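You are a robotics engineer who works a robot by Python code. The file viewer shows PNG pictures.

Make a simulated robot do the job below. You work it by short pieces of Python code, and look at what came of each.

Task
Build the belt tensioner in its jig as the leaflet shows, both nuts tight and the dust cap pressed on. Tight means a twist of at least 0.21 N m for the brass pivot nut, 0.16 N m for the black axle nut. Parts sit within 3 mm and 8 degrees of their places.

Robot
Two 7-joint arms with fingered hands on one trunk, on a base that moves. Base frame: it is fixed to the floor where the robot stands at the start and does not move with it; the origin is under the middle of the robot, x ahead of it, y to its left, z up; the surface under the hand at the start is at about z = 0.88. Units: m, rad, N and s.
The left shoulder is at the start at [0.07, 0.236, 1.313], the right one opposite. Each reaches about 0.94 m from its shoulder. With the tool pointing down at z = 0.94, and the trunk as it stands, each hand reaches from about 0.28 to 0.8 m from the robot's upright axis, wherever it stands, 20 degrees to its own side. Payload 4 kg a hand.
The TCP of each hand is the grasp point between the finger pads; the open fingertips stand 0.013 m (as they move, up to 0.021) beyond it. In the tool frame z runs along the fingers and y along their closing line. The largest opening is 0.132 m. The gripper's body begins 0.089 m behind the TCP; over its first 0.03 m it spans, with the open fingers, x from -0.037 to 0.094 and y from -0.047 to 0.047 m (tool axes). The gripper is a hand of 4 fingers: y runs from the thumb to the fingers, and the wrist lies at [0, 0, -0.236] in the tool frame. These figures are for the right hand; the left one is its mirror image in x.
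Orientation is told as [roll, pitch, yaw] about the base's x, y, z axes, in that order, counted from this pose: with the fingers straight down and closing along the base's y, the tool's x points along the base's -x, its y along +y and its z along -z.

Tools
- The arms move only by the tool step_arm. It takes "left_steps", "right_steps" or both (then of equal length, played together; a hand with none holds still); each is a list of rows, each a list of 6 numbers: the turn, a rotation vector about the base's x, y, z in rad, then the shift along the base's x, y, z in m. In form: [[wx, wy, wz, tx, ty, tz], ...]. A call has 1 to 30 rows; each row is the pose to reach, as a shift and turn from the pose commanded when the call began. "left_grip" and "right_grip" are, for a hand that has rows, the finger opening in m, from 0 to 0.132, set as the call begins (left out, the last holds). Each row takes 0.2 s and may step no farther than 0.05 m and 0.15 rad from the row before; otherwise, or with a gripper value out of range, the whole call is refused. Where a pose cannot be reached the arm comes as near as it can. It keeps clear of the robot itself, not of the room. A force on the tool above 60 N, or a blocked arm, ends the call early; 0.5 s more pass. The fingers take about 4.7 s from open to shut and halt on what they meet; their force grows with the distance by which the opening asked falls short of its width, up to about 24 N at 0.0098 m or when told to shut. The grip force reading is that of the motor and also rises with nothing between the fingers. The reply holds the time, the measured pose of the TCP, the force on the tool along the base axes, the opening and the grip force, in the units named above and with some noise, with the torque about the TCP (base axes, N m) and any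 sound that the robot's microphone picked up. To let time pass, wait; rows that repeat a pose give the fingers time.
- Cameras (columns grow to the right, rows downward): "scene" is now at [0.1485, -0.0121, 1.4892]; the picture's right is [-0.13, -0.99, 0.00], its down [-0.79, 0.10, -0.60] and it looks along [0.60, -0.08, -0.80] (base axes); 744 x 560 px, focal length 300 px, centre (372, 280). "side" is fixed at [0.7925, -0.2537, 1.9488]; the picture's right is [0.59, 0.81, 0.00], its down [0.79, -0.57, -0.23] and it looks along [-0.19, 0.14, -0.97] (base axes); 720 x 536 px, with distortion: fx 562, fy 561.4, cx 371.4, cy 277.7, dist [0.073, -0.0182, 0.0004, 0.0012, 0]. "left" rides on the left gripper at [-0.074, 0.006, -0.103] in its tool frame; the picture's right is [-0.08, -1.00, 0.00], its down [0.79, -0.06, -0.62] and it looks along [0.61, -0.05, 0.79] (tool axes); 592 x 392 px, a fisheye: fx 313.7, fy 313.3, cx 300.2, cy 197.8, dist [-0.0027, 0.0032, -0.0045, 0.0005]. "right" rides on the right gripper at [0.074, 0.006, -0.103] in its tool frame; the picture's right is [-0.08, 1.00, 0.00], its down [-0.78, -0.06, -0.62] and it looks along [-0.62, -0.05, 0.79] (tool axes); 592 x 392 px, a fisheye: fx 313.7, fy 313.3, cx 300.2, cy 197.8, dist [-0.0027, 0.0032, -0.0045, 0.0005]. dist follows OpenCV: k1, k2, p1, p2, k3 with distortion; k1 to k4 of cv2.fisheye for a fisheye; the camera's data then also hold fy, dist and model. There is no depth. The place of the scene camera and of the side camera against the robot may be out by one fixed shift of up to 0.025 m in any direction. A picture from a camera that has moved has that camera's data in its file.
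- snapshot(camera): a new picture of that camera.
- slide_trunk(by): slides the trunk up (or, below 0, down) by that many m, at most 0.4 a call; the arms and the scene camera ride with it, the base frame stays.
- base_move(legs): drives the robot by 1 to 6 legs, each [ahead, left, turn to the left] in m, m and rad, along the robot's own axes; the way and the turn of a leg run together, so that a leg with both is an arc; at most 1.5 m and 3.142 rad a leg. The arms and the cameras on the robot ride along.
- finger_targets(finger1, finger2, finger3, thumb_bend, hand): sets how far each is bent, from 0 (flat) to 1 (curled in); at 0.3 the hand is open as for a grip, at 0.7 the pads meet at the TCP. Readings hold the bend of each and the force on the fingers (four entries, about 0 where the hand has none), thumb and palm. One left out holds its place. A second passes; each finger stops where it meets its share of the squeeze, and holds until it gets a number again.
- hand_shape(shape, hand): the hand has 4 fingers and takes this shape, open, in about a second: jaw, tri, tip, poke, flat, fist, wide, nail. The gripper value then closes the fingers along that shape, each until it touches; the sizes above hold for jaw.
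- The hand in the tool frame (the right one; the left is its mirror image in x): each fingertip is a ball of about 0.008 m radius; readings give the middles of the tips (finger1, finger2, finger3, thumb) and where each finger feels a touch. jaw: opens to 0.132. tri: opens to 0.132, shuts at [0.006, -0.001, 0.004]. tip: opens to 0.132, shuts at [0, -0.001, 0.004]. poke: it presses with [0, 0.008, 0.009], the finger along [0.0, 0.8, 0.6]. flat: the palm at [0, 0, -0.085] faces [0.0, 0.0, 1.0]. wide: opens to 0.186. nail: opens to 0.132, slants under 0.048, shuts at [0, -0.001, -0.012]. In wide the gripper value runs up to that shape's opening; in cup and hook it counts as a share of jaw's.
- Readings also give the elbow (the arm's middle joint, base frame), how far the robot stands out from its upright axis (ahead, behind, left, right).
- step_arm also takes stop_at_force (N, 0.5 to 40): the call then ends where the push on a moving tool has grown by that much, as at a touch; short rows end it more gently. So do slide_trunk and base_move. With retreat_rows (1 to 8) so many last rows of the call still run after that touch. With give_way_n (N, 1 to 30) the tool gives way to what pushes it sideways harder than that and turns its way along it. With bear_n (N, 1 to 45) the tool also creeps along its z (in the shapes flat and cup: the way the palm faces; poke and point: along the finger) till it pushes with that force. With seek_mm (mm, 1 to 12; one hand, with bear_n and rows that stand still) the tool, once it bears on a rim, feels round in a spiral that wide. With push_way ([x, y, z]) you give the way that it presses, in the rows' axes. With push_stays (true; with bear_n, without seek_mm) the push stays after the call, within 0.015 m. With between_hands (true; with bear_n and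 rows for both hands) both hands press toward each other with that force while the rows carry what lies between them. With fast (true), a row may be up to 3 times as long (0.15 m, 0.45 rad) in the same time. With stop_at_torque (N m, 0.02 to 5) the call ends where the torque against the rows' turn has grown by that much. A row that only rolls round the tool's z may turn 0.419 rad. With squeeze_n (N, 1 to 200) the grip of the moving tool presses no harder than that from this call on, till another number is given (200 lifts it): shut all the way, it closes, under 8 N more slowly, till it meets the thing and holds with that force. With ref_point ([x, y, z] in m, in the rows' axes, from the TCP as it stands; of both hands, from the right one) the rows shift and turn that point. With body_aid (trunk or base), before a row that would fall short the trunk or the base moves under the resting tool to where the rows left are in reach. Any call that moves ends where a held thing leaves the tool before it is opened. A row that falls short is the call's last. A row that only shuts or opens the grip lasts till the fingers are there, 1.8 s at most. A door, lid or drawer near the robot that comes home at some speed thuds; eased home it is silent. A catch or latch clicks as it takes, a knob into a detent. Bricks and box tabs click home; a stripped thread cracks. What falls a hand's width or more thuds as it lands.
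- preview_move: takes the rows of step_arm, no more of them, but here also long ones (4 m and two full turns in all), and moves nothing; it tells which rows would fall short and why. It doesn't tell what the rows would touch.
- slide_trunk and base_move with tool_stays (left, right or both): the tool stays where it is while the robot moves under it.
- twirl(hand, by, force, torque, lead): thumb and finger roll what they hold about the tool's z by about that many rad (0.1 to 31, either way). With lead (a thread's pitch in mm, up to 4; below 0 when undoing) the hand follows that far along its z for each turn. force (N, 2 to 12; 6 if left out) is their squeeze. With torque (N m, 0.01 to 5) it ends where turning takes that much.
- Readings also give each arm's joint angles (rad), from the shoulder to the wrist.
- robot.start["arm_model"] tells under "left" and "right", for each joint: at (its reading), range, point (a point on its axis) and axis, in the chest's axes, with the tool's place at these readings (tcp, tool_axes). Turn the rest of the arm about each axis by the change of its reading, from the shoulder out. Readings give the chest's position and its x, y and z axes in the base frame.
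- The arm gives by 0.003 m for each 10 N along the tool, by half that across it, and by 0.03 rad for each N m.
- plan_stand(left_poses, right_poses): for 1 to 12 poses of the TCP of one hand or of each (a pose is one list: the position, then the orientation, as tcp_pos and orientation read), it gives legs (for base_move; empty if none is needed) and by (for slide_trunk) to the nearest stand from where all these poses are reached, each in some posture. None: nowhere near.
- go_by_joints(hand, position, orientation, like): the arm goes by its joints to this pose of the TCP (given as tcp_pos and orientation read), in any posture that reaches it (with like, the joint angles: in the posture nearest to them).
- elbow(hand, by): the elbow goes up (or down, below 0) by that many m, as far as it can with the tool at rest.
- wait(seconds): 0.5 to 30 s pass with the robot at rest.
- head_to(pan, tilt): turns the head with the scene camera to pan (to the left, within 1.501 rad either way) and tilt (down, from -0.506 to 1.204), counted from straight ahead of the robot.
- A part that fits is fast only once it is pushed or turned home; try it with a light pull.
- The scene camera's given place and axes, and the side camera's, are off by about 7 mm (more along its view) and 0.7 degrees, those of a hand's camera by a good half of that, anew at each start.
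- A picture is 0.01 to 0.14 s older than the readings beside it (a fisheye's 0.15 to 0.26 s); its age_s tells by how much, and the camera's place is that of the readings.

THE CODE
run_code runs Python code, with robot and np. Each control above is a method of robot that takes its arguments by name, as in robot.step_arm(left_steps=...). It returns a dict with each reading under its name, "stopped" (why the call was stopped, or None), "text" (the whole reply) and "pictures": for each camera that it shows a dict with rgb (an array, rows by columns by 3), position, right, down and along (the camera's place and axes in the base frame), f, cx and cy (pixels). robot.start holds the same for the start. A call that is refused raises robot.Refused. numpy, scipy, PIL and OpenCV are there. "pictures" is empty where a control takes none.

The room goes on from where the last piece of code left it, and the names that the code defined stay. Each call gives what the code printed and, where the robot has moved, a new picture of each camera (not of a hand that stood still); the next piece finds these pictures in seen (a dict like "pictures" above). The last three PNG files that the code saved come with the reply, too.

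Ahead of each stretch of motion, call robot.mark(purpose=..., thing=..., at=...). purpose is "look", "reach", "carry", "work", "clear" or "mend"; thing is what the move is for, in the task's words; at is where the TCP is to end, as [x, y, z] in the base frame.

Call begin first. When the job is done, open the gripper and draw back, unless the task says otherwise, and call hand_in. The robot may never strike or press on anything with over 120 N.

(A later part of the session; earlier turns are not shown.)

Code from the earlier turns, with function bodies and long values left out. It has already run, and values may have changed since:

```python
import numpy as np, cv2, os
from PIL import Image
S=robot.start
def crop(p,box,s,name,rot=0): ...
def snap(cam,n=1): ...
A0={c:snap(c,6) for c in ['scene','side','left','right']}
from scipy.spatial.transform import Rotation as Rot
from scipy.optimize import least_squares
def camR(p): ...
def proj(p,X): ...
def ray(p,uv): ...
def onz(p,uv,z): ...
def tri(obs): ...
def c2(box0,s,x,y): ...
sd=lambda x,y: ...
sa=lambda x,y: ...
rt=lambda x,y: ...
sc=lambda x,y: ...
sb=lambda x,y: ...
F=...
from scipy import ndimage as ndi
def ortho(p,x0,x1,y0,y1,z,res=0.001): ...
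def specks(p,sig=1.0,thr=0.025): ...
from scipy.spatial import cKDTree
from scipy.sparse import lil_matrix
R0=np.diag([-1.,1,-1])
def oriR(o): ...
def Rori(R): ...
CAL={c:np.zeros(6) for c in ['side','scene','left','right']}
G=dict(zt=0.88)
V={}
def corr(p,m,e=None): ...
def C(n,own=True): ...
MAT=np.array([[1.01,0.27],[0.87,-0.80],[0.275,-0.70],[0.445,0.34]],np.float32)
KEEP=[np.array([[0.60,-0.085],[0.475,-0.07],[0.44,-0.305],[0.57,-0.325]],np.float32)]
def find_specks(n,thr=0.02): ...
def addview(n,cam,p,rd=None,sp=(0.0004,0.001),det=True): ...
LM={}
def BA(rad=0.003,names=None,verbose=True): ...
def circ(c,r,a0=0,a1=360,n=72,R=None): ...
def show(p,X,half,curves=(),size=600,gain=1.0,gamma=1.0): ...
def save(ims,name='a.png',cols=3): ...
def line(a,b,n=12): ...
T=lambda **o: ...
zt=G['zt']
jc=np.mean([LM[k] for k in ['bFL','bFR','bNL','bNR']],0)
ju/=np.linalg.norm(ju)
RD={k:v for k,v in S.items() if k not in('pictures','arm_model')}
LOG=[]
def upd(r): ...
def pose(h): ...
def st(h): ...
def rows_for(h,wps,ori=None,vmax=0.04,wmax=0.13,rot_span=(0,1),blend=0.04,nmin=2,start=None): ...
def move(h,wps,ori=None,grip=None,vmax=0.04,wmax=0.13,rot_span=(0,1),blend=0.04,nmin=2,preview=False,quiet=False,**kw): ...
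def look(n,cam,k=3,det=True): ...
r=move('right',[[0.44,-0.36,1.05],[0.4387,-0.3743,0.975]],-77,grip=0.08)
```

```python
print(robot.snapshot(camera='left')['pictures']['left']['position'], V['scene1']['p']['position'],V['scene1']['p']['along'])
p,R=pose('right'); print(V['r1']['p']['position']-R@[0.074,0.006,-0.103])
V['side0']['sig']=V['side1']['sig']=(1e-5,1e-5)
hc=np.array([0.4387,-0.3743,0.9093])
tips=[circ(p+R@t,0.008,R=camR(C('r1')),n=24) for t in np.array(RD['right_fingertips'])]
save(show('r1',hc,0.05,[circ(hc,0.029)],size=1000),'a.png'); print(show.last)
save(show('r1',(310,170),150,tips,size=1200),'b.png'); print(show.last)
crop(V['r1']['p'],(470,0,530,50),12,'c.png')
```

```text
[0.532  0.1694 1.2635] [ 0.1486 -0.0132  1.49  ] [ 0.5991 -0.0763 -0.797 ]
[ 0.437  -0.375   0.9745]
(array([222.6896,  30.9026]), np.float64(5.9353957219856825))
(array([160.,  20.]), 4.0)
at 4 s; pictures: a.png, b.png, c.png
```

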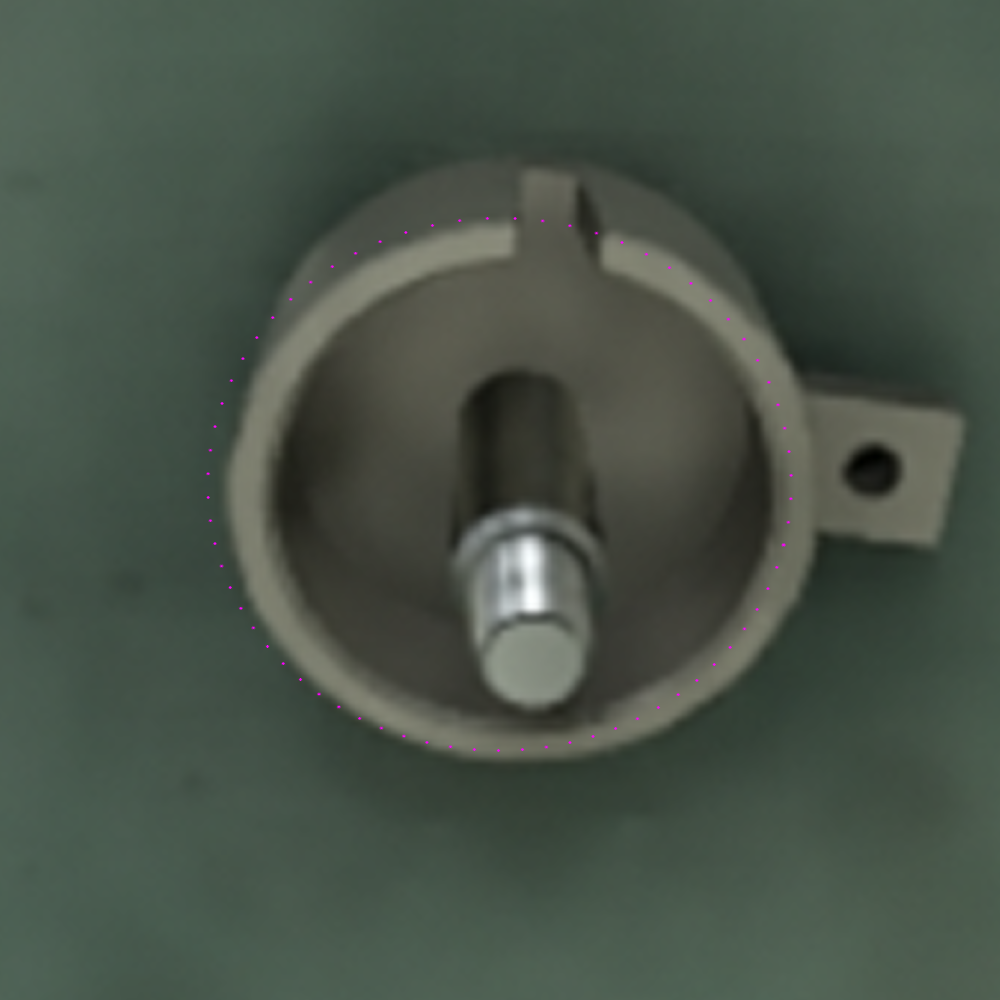

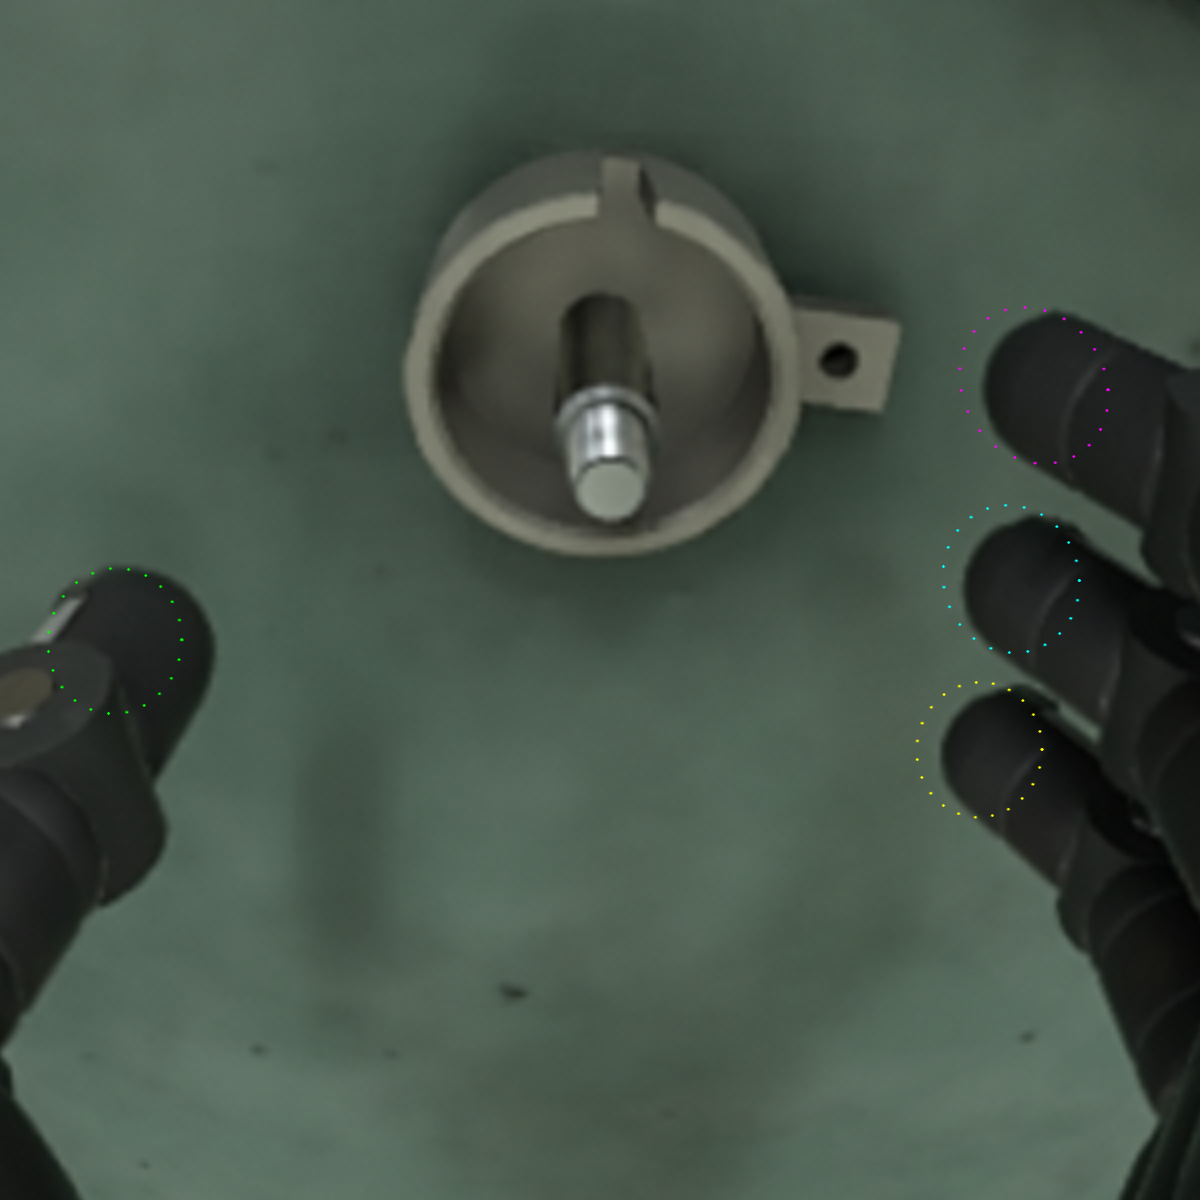

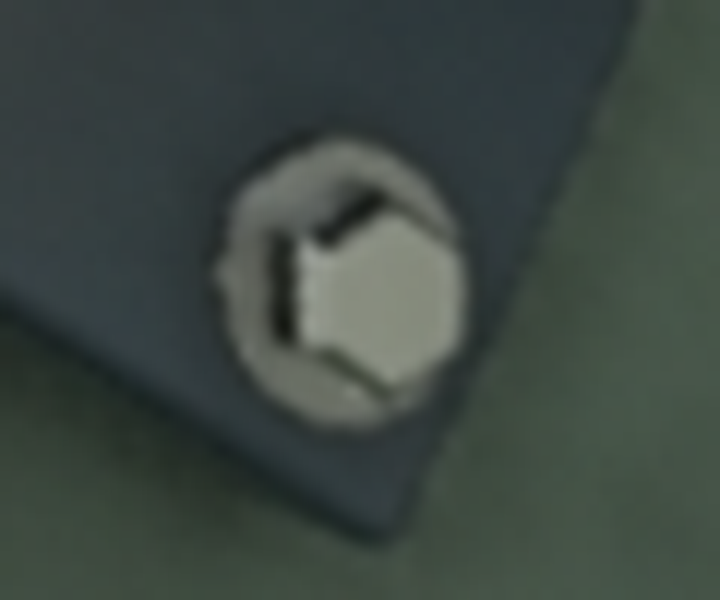

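```python
o=np.array([222.6896,30.9026]); s=5.9354
V['r1']['obs'].update(ear=o+np.array([872,469])/s,bFR=np.array([470+340/12,283/12]),rim=o+np.array([521,491])/s,spot1=None)
del V['r1']['obs']['spot1']
V['side0']['obs']['rim']=sd(242,567); V['right0']['obs']['rim']=rt(1311,495); V['scene0']['obs']['rim']=sc(1147,405)
del V['r1']['obs']['rim']
for n in V:
    if V[n]['cam']!='side': V[n]['sig']=(0.0005,0.001)
CAL['right'][0]-=0.0025
BA(0.004,verbose=False); BA(0.002)
def edgefit(items,x0,iters=(5,3,2),verbose=True,prior=None):
    # items: (view, f(x)->Nx3 curve points, sign (+1: brighter outside), channel weights or None)
    x=np.array(x0,float)
    for w in iters:
        E=[]
        for it in items:
            p=C(it[0]) if isinstance(it[0],str) else it[0]; ch=it[3] if len(it)>3 else (1/3,1/3,1/3)
            g=ndi.gaussian_filter(p['rgb'].astype(float)@np.array(ch),0.6)
            uv=proj(p,it[1](x)); t=np.gradient(uv,axis=0); nrm=np.c_[-t[:,1],t[:,0]]; nrm/=np.linalg.norm(nrm,axis=1)[:,None]
            ss=np.arange(-w-0.5,w+0.51,0.1); Q=uv[:,None]+nrm[:,None]*ss[None,:,None]-0.5
            pr=ndi.map_coordinates(g,[Q[...,1],Q[...,0]],order=3,mode='nearest'); d=(pr[:,10:]-pr[:,:-10])
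            d=np.abs(d) if it[2]==0 else d*it[2]
            k=d.argmax(1); m=d.max(1); ok=(k>0)&(k<d.shape[1]-1)&(m>max(1.2,0.25*np.median(m)))&(uv[:,1]>3)&(uv[:,0]>3)&(uv[:,0]<g.shape[1]-3)&(uv[:,1]<g.shape[0]-3)
            E.append((p,it[1],uv+nrm*ss[5:-5][k][:,None],nrm,ok))
        def f(x):
            r=[((proj(p,fn(x))-e)*nr).sum(1)[ok] for p,fn,e,nr,ok in E]
            if prior is not None: r.append(0.3*(x-np.array(x0))/np.array(prior))
            return np.concatenate(r)
        sol=least_squares(f,x,loss='cauchy',f_scale=0.4,x_scale='jac'); x=sol.x
    if verbose: print('fit',x.round(5).tolist(),'n',len(sol.fun),'med',np.median(np.abs(sol.fun)).round(2))
    return x
RG=(1,-1,0)
x=edgefit([('r1',lambda x:circ(x[:3],x[3],120,340),-1),('r1',lambda x:circ(x[:3],x[3],30,80,20),-1),('r1',lambda x:circ(x[:3],x[4],110,440),1),('right0',lambda x:circ(x[:3],x[5],110,440),-1),('scene0',lambda x:circ(x[:3],x[5],110,440),-1)],[*hc,0.029,0.025,0.029],iters=(3,2,1.5))
hc=x[:3]; print(LM['ear'],np.degrees(np.arctan2(*(LM['ear']-hc)[[1,0]])))
sl=onz(C('r1'),o+np.array([[515,222],[605,235],[513,254],[600,266]])/s,hc[2]); print(sl,np.degrees(np.arctan2(*(sl.mean(0)-hc)[[1,0]])))
er=onz(C('r1'),o+np.array([[963,413],[938,547],[812,392],[818,531]])/s,LM['ear'][2]); print(er)
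tips=[circ(p+R@t,0.008,R=camR(C('r1')),n=24) for t in np.array(RD['right_fingertips'])]
save(show('r1',(310,170),150,tips+[circ(hc,x[3]),circ([*hc[:2],G['zt']],x[3]),circ([*hc[:2],0.9385],0.0045,n=20),circ([*hc[:2],0.92],0.007,n=20),circ([*hc[:2],0.886],0.007,n=20)],size=1400),'b.png')
```

```text
side [-2.1  4.2  6.1  1.7 -1.5  5.2] +- [1.9 2.1 2.9 1.6 1.3 3.1]
scene [ 7.2  9.6 10.6 -9.9  9.5 -1.7] +- [1.3 1.5 1.9 1.1 2.2 2.7]
left [ 0.7 -1.5  3.9  6.1  0.6 -6.7] +- [1.6 1.8 1.8 3.2 2.7 2.9]
right [-2.2  3.6 -0.  -0.  -5.7 -1.3] +- [0.7 1.3 1.4 1.1 2.2 2.6]
zt 0.8825 +- 0.0019 tracks 155
  scene0 110 med px 0.16 [-0.  -0.1  0.   0.1  0.1  0.1]
  side0 136 med px 0.07 [ 0.  0.  0.  0. -0. -0.]
  left0 18 med px 0.09 [-0.  -0.  -0.1  0.1 -0.2  0.2]
  right0 56 med px 0.14 [ 0.1  0.   0.3  0.3  0.  -0.3]
  r1 30 med px 0.14 [-0.1  0.  -0.2 -0.1  0.4  0.3]
  side1 119 med px 0.07 [-0. -0. -0. -0.  0.  0.]
  scene1 88 med px 0.12 [ 0.   0.1 -0.  -0.1  0.1 -0.1]
fit [0.43998, -0.37472, 0.91161, 0.02877, 0.02547, 0.02888] n 270 med 0.14
[ 0.4786 -0.3721  0.8908] 3.9185722441618784
[[ 0.4343 -0.3464  0.9116]
 [ 0.4426 -0.3463  0.9116]
 [ 0.4346 -0.3495  0.9116]
 [ 0.4427 -0.3493  0.9116]] 93.04471436639595
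[[ 0.4868 -0.3635  0.8908]
 [ 0.4884 -0.3797  0.8908]
 [ 0.4698 -0.3645  0.8908]
 [ 0.4744 -0.3804  0.8908]]
at 4 s; pictures: b.png
```

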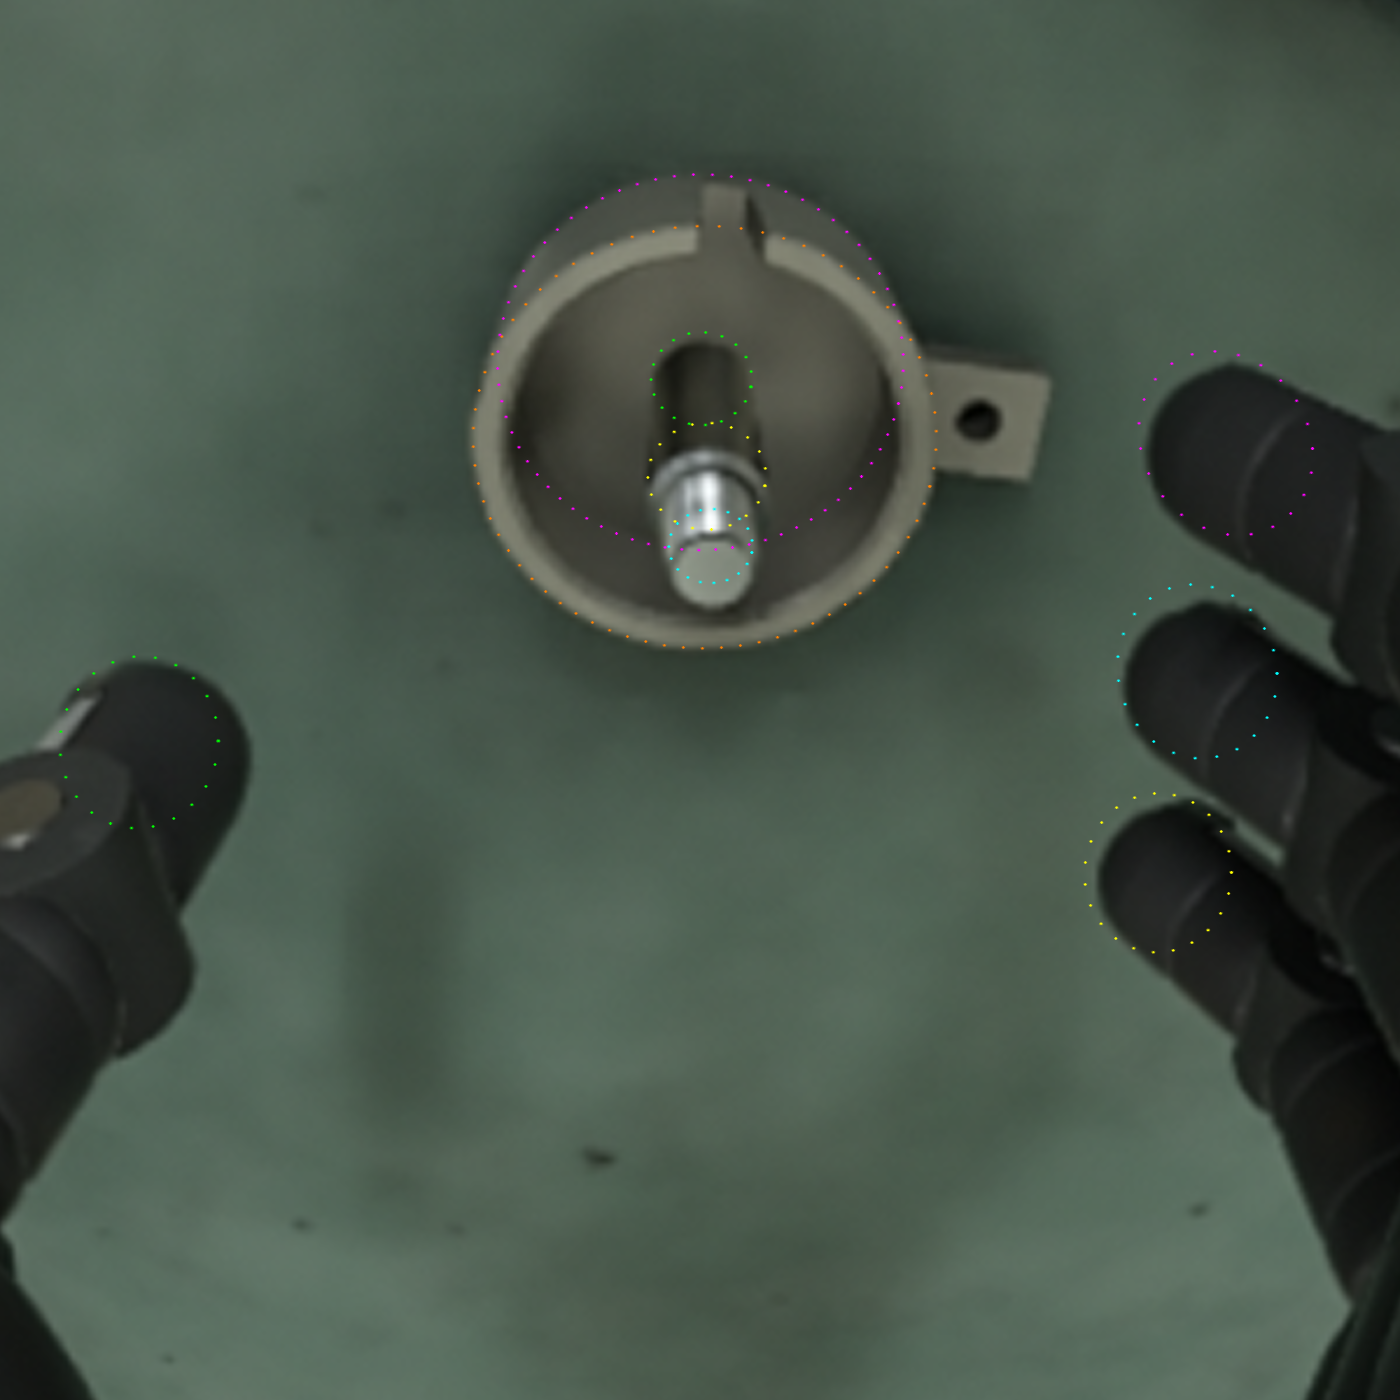

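```python
CT={'right':np.array([0.074,0.006,-0.103]),'left':np.array([-0.074,0.006,-0.103])}
def upd(r):
    RD.update({k:v for k,v in r.items() if k!='pictures'})
    for h in CT:
        RD[h+'_camtcp']=None
        if h in r.get('pictures',{}):
            RD[h+'_camtcp']=r['pictures'][h]['position']-oriR(RD[h+'_orientation'])@CT[h]
    LOG.append(dict(RD)); return r
def pose(h):
    p=np.array(RD[h+'_tcp_pos'],float)
    if RD.get(h+'_camtcp') is not None: p=(p+RD[h+'_camtcp'])/2
    return p,oriR(RD[h+'_orientation'])
def st(h):
    other='left' if h=='right' else 'right'
    skip=(other+'_',other+' ','trunk travel','stands out','chest','head pan','robot x')
    print(' | '.join(l.replace(h+'_','') for l in RD['text'].split('\n') if not l.startswith(skip)),'| stopped:',RD['stopped'],'| camtcp',RD.get(h+'_camtcp'))
def grip(h,g,n=1,**kw):
    r=upd(robot.step_arm(**{h+'_steps':[[0]*6]*n,h+'_grip':g},**kw)); st(h); return r
RD['right_camtcp']=np.array([0.437,-0.375,0.9745])
robot.mark(purpose='reach',thing='housing',at=[0.4405,-0.3747,0.907])
r=move('right',[[0.4405,-0.3747,0.94],[0.4405,-0.3747,0.907]],-77,vmax=0.02)
r=grip('right',0.0,squeeze_n=14)
look('r2','right')
```

```text
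time_s: 5.4 | tcp_pos: [0.4404, -0.3752, 0.9071] | orientation: [0.0, -0.007, -1.342] | contact_force: [-1.2, -0.3, -0.6] | wrist_torque: [-0.02, 0.0, -0.02] | finger_gap: 0.0792 | gripper_force: 0.0 | shape: jaw | bend: [0.46, 0.46, 0.46, 0.46] | finger forces: [0.1, 0.1, 0.0, 0.0, 0.1, 0.1] | fingertips: [[0.0229, 0.0475, 0.0049], [0.0, 0.0477, 0.0052], [-0.0237, 0.0469, 0.0049], [0.0007, -0.0501, 0.0032]] | joint angles: [-0.997, 2.211, 0.429, 1.993, -0.846, 0.051, 2.231] | elbow: [0.2686, -0.5057, 1.4069] | right joints allow a turn about the tool's z of: [0.698, -5.411] | stopped: None | camtcp None
time_s: 7.8 | tcp_pos: [0.4391, -0.376, 0.9067] | orientation: [-0.003, -0.006, -1.349] | contact_force: [-0.1, 1.0, 0.8] | mean force: [-0.05, -0.05, -0.07] | wrist_torque: [0.01, -0.06, 0.0] | finger_gap: 0.0475 | gripper_force: 13.8 | shape: jaw | bend: [0.59, 0.54, 0.59, 0.54] | finger forces: [4.0, 3.6, 3.8, 0.0, 11.8, 0.0] | fingertips: [[0.0233, 0.0257, 0.0055], [-0.0001, 0.0338, 0.0049], [-0.0226, 0.0261, 0.0051], [0.0007, -0.0365, 0.003]] | touch: [[0.0193, 0.0209, 0.0047], [0.0002, 0.0283, 0.0047], [-0.0189, 0.022, 0.005], [0.0004, -0.029, 0.0028]] | joint angles: [-0.995, 2.208, 0.429, 1.995, -0.848, 0.049, 2.238] | elbow: [0.2702, -0.5077, 1.4077] | right joints allow a turn about the tool's z of: [0.698, -5.411] | stopped: None | camtcp None
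r2 cam in tool [ 0.0745  0.0067 -0.1019] [-0.6139 -0.0463  0.788 ] [-0.078   0.997  -0.0021]
at 8 s; pictures: scene, right, side
```

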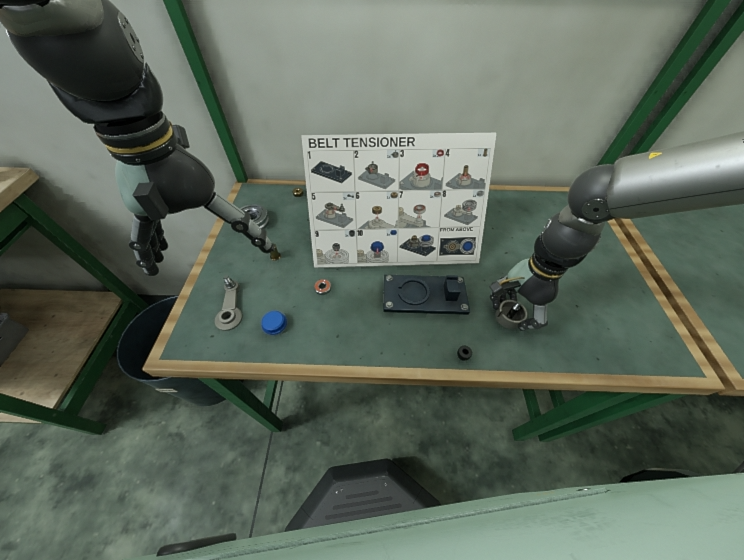

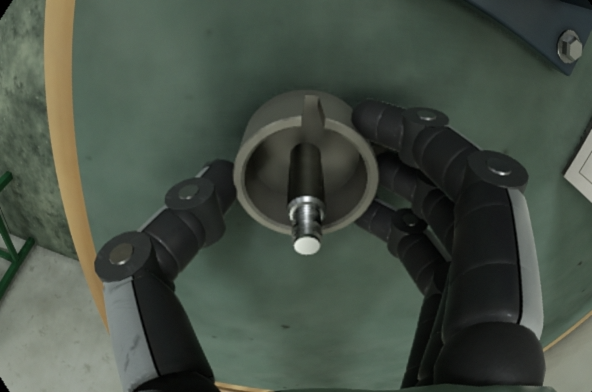

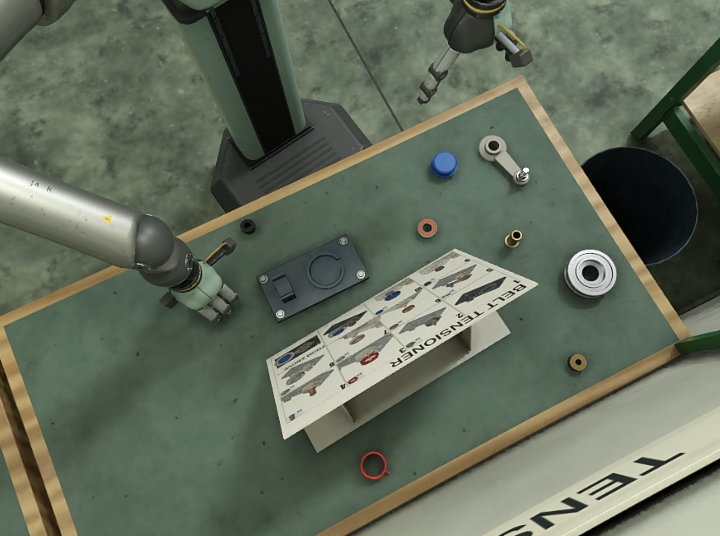

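```python
def look(n,cam,k=3,det=True):
    addview(n,cam,snap(cam,k),rd=dict(RD),det=det,sp=(1e-5,1e-5) if cam=='side' else (0.0005,0.001))
    if cam in CT:
        RD[cam+'_camtcp']=V[n]['p']['position']-oriR(RD[cam+'_orientation'])@CT[cam]; print(n,'camtcp',RD[cam+'_camtcp'],'read',RD[cam+'_tcp_pos'])
        V[n]['tcp']=pose(cam)
RD['right_camtcp']=V['r2']['p']['position']-oriR(RD['right_orientation'])@CT['right']
V['r2']['obs']['bFR']=np.array([568.5,46.])
del V['r2']['obs']['bFR']
BA(0.002)
x=edgefit([('r2',lambda x:circ(x[:3],0.0288,110,440),-1),('r2',lambda x:circ(x[:3],0.0255,110,440),1)],hc)
hc2=x
stud=edgefit([('r2',lambda x:circ([*hc2[:2],x[0]],x[1],180,360,20),-1)],[0.943,0.0045],iters=(6,3,2))
print('in tool',pose('right')[1].T@(hc2-pose('right')[0]))
save(show('r2',hc2,0.05,[circ(hc2,0.0288),circ([*hc2[:2],G['zt']],0.0288),circ([*hc2[:2],stud[0]],stud[1],n=20)],size=1000),'a.png'); print(show.last)
rc=T(side0=sd(932,420),right0=rt(420,267),scene0=sc(354,248))[0]; print(rc,[LM[k] for k in ['bFL','bFR','bNL','bNR']])
robot.mark(purpose='carry',thing='housing',at=[rc[0],rc[1],0.92])
r=move('right',[[0.44,-0.375,0.985],[rc[0],rc[1],0.985],[rc[0],rc[1],0.955]],0,rot_span=(0.12,0.9),blend=0.04)
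look('r3','right')
```

```text
side [-1.6  4.8  4.5  1.6 -1.7  5. ] +- [1.8 2.1 2.5 1.6 1.3 3.1]
scene [  7.    9.4  10.  -10.    9.5  -1.9] +- [1.2 1.4 1.8 1.1 2.2 2.7]
left [ 0.3 -1.7  3.5  6.3  0.7 -6.9] +- [1.5 1.8 1.8 3.2 2.6 2.9]
right [-2.3  4.1 -0.1  0.3 -6.1 -1.8] +- [0.6 1.2 1.4 1.  2.1 2.6]
zt 0.882 +- 0.0018 tracks 155
  scene0 110 med px 0.15 [-0.  -0.1  0.   0.1  0.   0.1]
  side0 136 med px 0.07 [ 0.  0.  0.  0. -0. -0.]
  left0 18 med px 0.09 [-0.  -0.  -0.1  0.1 -0.2  0.2]
  right0 56 med px 0.14 [ 0.1  0.   0.3  0.6 -0.1 -0.3]
  r1 31 med px 0.15 [ 0.3 -0.  -0.5 -0.1  0.2  0.3]
  side1 119 med px 0.07 [-0. -0. -0. -0.  0.  0.]
  scene1 88 med px 0.12 [ 0.   0.1 -0.  -0.1  0.1 -0.1]
  r2 8 med px 0.26 [-0.3  0.   0.2  0.   0.6 -0. ]
fit [0.43895, -0.37578, 0.91144] n 119 med 0.39
fit [0.94428, 0.00386] n 20 med 0.19
in tool [-0.     -0.0004 -0.0053]
(array([177.9908,  56.9104]), np.float64(3.9145762232336847))
[ 0.5258 -0.1739  0.8995] [array([ 0.5727, -0.1233,  0.8976]), array([ 0.5452, -0.2911,  0.8976]), array([ 0.4978, -0.1111,  0.8977]), array([ 0.4706, -0.2784,  0.8979])]
time_s: 11.8 | tcp_pos: [0.5158, -0.1951, 0.9861] | orientation: [0.011, -0.007, -0.075] | contact_force: [0.3, -0.1, -1.6] | wrist_torque: [0.01, 0.01, 0.02] | finger_gap: 0.0473 | gripper_force: 14.4 | shape: jaw | bend: [0.6, 0.54, 0.6, 0.54] | finger forces: [4.4, 4.0, 4.2, 0.1, 12.9, 0.0] | fingertips: [[0.0226, 0.0246, 0.0053], [-0.0001, 0.0338, 0.0049], [-0.0227, 0.0252, 0.0047], [0.0007, -0.0365, 0.003]] | touch: [[0.0195, 0.0206, 0.005], [-0.0002, 0.0283, 0.0048], [-0.0189, 0.0206, 0.0053], [-0.0004, -0.0291, 0.0033]] | joint angles: [-1.154, 2.552, 0.937, 1.868, -1.087, 0.213, 1.297] | elbow: [0.3551, -0.409, 1.4204] | right hand out of reach, approached as far as the arm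 can: row 14 (row 14: joint 1, 2 at its end (1 is at the shoulder); short by 0.013 m and 0.07 rad) | right joints allow a turn about the tool's z of: [1.571, -4.189] | stopped: None | camtcp None
r3 camtcp [ 0.5182 -0.196   0.9854] read [0.5158, -0.1951, 0.9861]
at 12 s; pictures: scene, right, side, a.png
```

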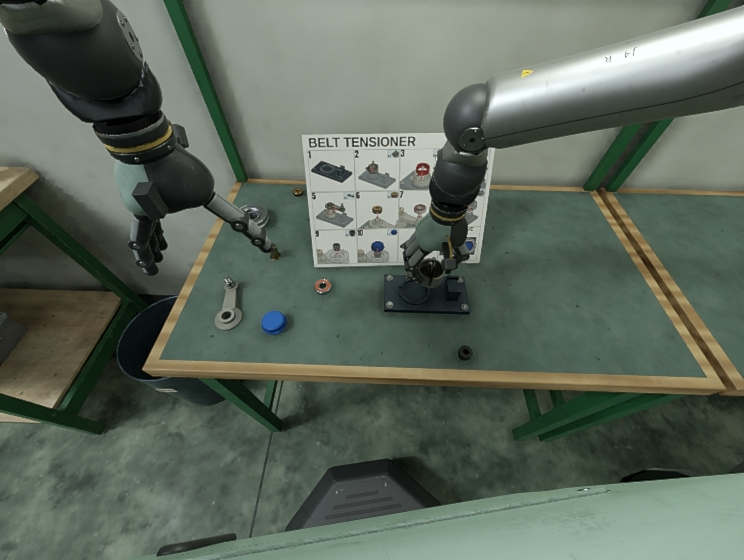

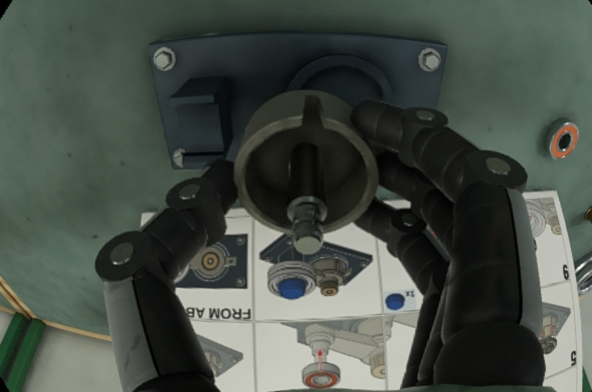

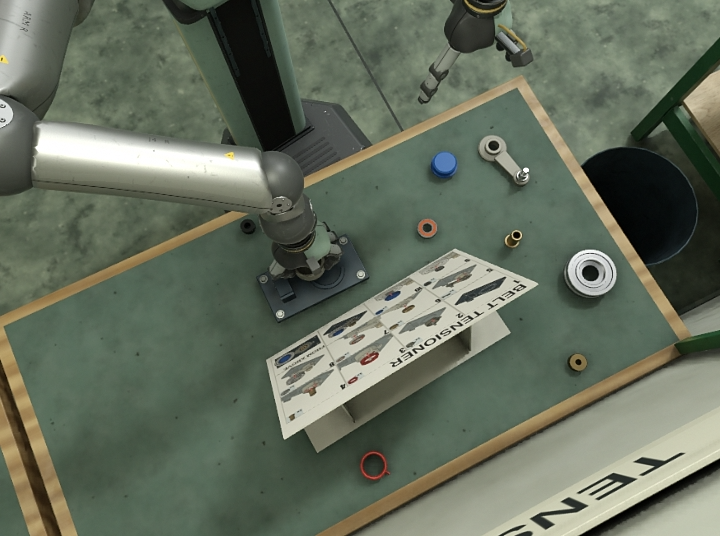

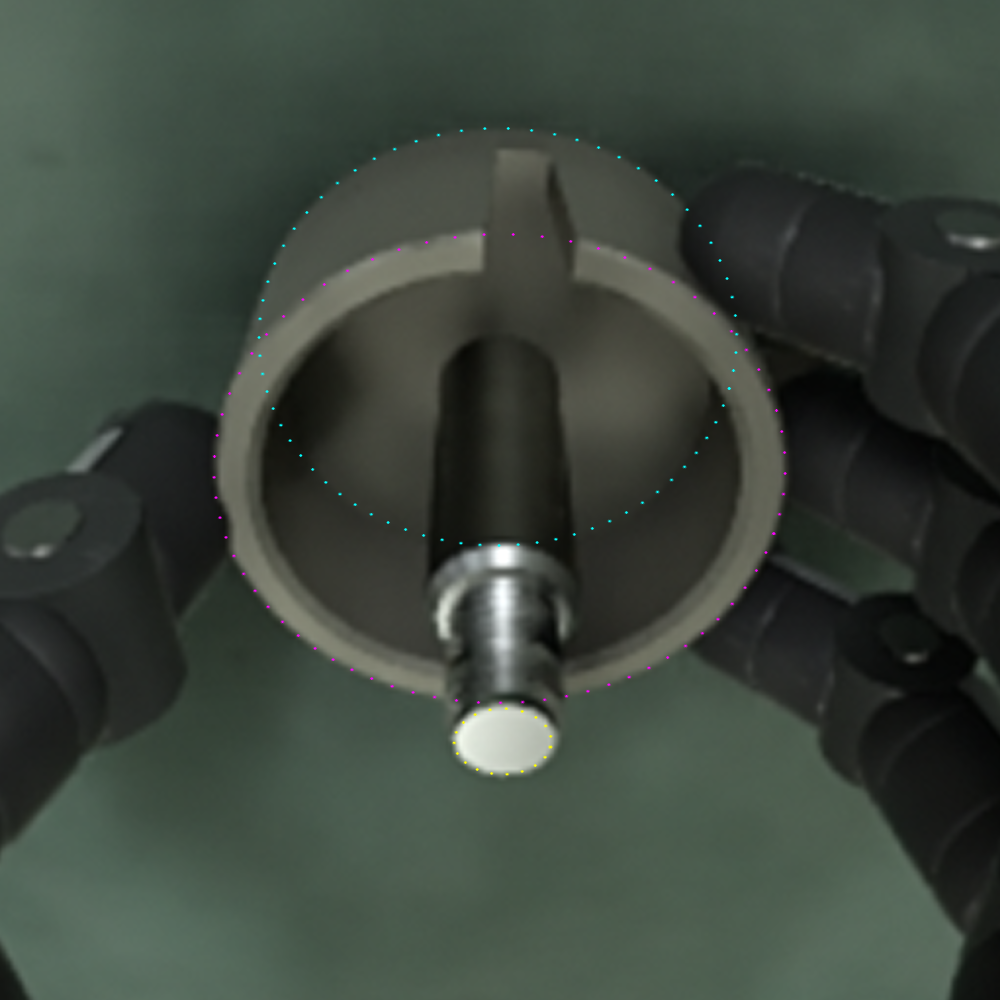

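```python
AM=S['arm_model']
def fk(h,q):
    m=AM[h]; R=np.eye(3); t=np.zeros(3); pts=[]
    for i in range(7):
        a=np.array(m['axis'][i]); a=a/np.linalg.norm(a); p=np.array(m['point'][i])
        pts.append(R@p+t)
        th=q[i]-m['at'][i]; K=np.array([[0,-a[2],a[1]],[a[2],0,-a[0]],[-a[1],a[0],0]]); Ri=np.eye(3)+np.sin(th)*K+(1-np.cos(th))*K@K
        t=t+R@(p-Ri@p); R=R@Ri
    return R@np.array(m['tcp'])+t, R@np.array(m['tool_axes']).T, np.array(pts)
def chest(b=None):
    if b is None: return np.array(RD['chest position']),np.array(RD['chest axes']).T
    Rb=Rot.from_euler('z',b[2]).as_matrix()
    return np.array([b[0],b[1],1.3127+b[3]])+Rb@[0.007,0,0],Rb
def fkw(h,q,b=None):
    c,Rb=chest(b); p,R,pts=fk(h,q); return c+Rb@p,Rb@R,c+pts@Rb.T
def ik(h,p,R,q0,b=None,wq=0.002,extra=None,margin=0.03):
    rg=np.array(AM[h]['range']); lo,hi=rg[:,0]+margin,rg[:,1]-margin; q0=np.clip(q0,lo+1e-4,hi-1e-4)
    def f(q):
        a,Ra,pts=fkw(h,q,b)
        return np.r_[a-p,0.3*Rot.from_matrix(Ra@R.T).as_rotvec(),wq*(q-q0),extra(q,pts) if extra else []]
    s=least_squares(f,q0,bounds=(lo,hi)); return s.x,np.linalg.norm(s.fun[:6])
for L in LOG:
    p,R,pts=fk('right',L['right_joint angles']); c=np.array(L['chest position']); Rb=np.array(L['chest axes']).T
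    print(c+Rb@p-L['right_tcp_pos'],c+Rb@pts[3]-L['right_elbow'],L['chest position'])
r=move('right',[[rc[0],rc[1],0.96],[rc[0],rc[1],0.92]],0,vmax=0.015,preview=True)
Y=lambda d:oriR([0,0,np.radians(d)])
q=np.array(RD['right_joint angles'])
for b in [(0,0,0,0),(0,0,0,-0.08),(0.1,0,0,0),(0.25,-0.05,0,0),(0.25,-0.15,0,0),(0.25,-0.15,0,0.1)]:
    print(b,*ik('right',np.array([rc[0],rc[1],0.92]),Y(0),q,b))
print('column front',T(side1=(258,160),left0=(303,165)),T(side1=(302,130),left0=(358,168)))
```

```text
[-0.0026  0.      0.0024] [-0.0001  0.0005  0.0014] [0.0043, 0.0001, 1.3139]
[-0.0033  0.0007  0.002 ] [ 0.0002 -0.0004  0.0012] [0.0043, 0.0002, 1.3138]
[-0.0023  0.0009  0.0027] [-0.0023  0.0007  0.0002] [0.0043, 0.0, 1.3137]
[-0.002  -0.0011  0.0002] [ 0.0001  0.0007 -0.0038] [0.0049, -0.0007, 1.311]
8 right hand would fall short: row 2, 3, 4, 5, 6, 7, 8 (row 2: joint 1, 2 at its end (1 is at the shoulder); short by 0.008 m and 0.017 rad; another posture of the arm reaches the last pose; with body_aid the robot looks for a place from which the rows are in reach)
right fingertips at the last pose, as now bent (base frame): [[0.503, -0.149, 0.915], [0.526, -0.14, 0.915], [0.549, -0.149, 0.914], [0.526, -0.21, 0.917]]
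(0, 0, 0, 0) [-1.1219  2.5356  0.7232  1.9382 -0.8064  0.1311  1.2387] 0.053004421360987215
(0, 0, 0, -0.08) [-1.1219  2.5356  0.9519  1.894  -1.0757  0.2308  1.2389] 0.022468434470300988
(0.1, 0, 0, 0) [-1.1219  2.5356  0.7226  2.1765 -0.8444 -0.0005  1.4114] 0.025848038410174776
(0.25, -0.05, 0, 0) [-1.1219  2.5356  0.7247  2.4833 -0.7997 -0.127   1.6361] 0.061551891917789314
(0.25, -0.15, 0, 0) [-1.1219  2.5356  0.8503  2.4833 -0.761  -0.0594  1.6922] 0.12322717693174917
(0.25, -0.15, 0, 0.1) [-1.1219  2.5356  0.554   2.4833 -0.513  -0.2368  1.4907] 0.17206397258374698
column front (array([-0.5693,  0.0324, -0.6128]), [array([ -1.1, -11.8]), array([ 4.6, -6.8])]) (array([0.1418, 0.0054, 0.6478]), [array([1.9, 4.7]), array([-1.3,  4.9])])
at 12 s; pictures: scene, side
```

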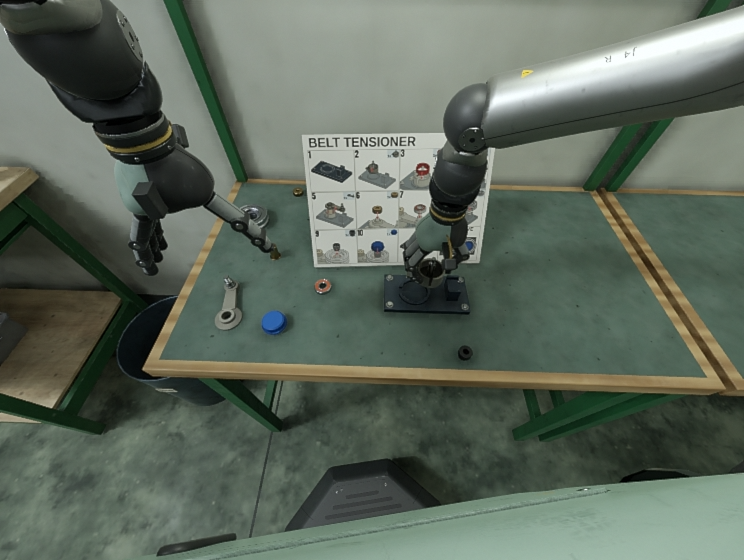

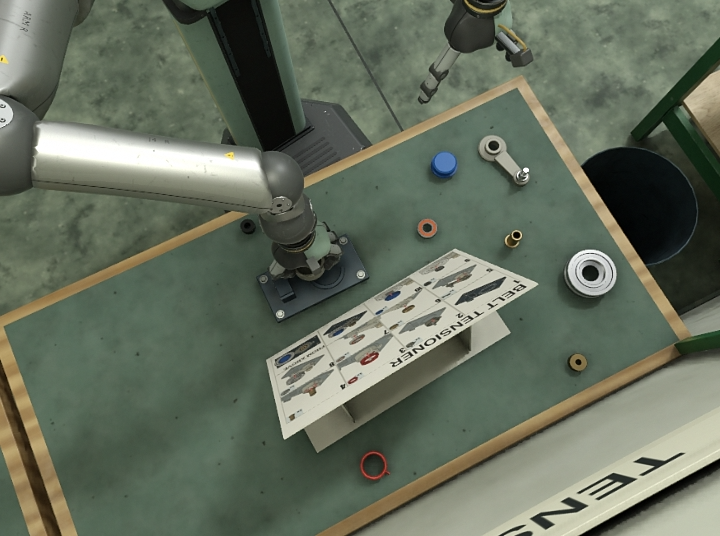

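```python
for dz in (-0.12,-0.15,-0.18,-0.21):
    print(dz,[ik('right',np.array([rc[0],rc[1],0.915]),Y(0),q,(-0.003,0,0,dz),margin=m)[1].round(4) for m in (0.0,0.03,0.06,0.1)])
for z in (0.2,0.3): print('col',z,onz(C('side1'),[(258,160),(302,130)],z).tolist())
for z in (0.2,0.3): print('col',z,onz(C('left0'),[(303,165),(358,168)],z).tolist())
print('wall',onz(C('scene0'),[(135,297),(165,296)],0.0))
print('legs',onz(C('scene0'),[(282,428),(514,432),(520,440)],0.0))
save([show('r3',LM[k],0.015,[circ(LM[k],0.008,n=24)],size=400) for k in ['bNR','bNL','bFR']],'a.png')
for k in ['bNR','bNL']:
    x=edgefit([('r3',lambda x:circ([x[0],x[1],LM[k][2]],x[2],60,300,30),-1)],[*LM[k][:2],0.008],iters=(4,2,2)); print(k,LM[k])
    V['r3']['obs'][k]=proj(C('r3'),[x[0],x[1],LM[k][2]])[0]
save(show('r3',(330,110),110,[circ(rc,0.030),circ(rc,0.035)],size=1300,gain=2),'b.png')
```

```text
-0.12 [np.float64(0.0056), np.float64(0.015), np.float64(0.0245), np.float64(0.0371)]
-0.15 [np.float64(0.0009), np.float64(0.0099), np.float64(0.019), np.float64(0.0312)]
-0.18 [np.float64(0.0001), np.float64(0.007), np.float64(0.0157), np.float64(0.0274)]
-0.21 [np.float64(0.0007), np.float64(0.0085), np.float64(0.0163), np.float64(0.0269)]
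col 0.2 [[-0.09801194030630367, -0.08059983902546067, 0.19999999999999996], [-0.10177626398792605, 0.10052894006475899, 0.19999999999999996]]
col 0.3 [[-0.04681654416095837, -0.09072316251935156, 0.30000000000000004], [-0.05036493957329469, 0.08001574920165289, 0.30000000000000004]]
col 0.2 [[-0.12488443387849824, 0.10691652735216703, 0.19999999999999996], [-0.11816045465764302, -0.11549811658562018, 0.19999999999999996]]
col 0.3 [[-0.06309251824504514, 0.11280199653811412, 0.30000000000000004], [-0.05700261962109532, -0.08863863698763377, 0.30000000000000004]]
wall [[1.2798 1.2096 0.    ]
 [1.2654 1.0395 0.    ]]
legs [[ 0.4639  0.3312  0.    ]
 [ 0.3138 -0.6941  0.    ]
 [ 0.2799 -0.7073  0.    ]]
fit [0.47158, -0.2791, 0.00782] n 30 med 0.13
bNR [ 0.4706 -0.2784  0.8979]
fit [0.49907, -0.11125, 0.00781] n 28 med 0.19
bNL [ 0.4978 -0.1111  0.8977]
at 12 s; pictures: a.png, b.png
```

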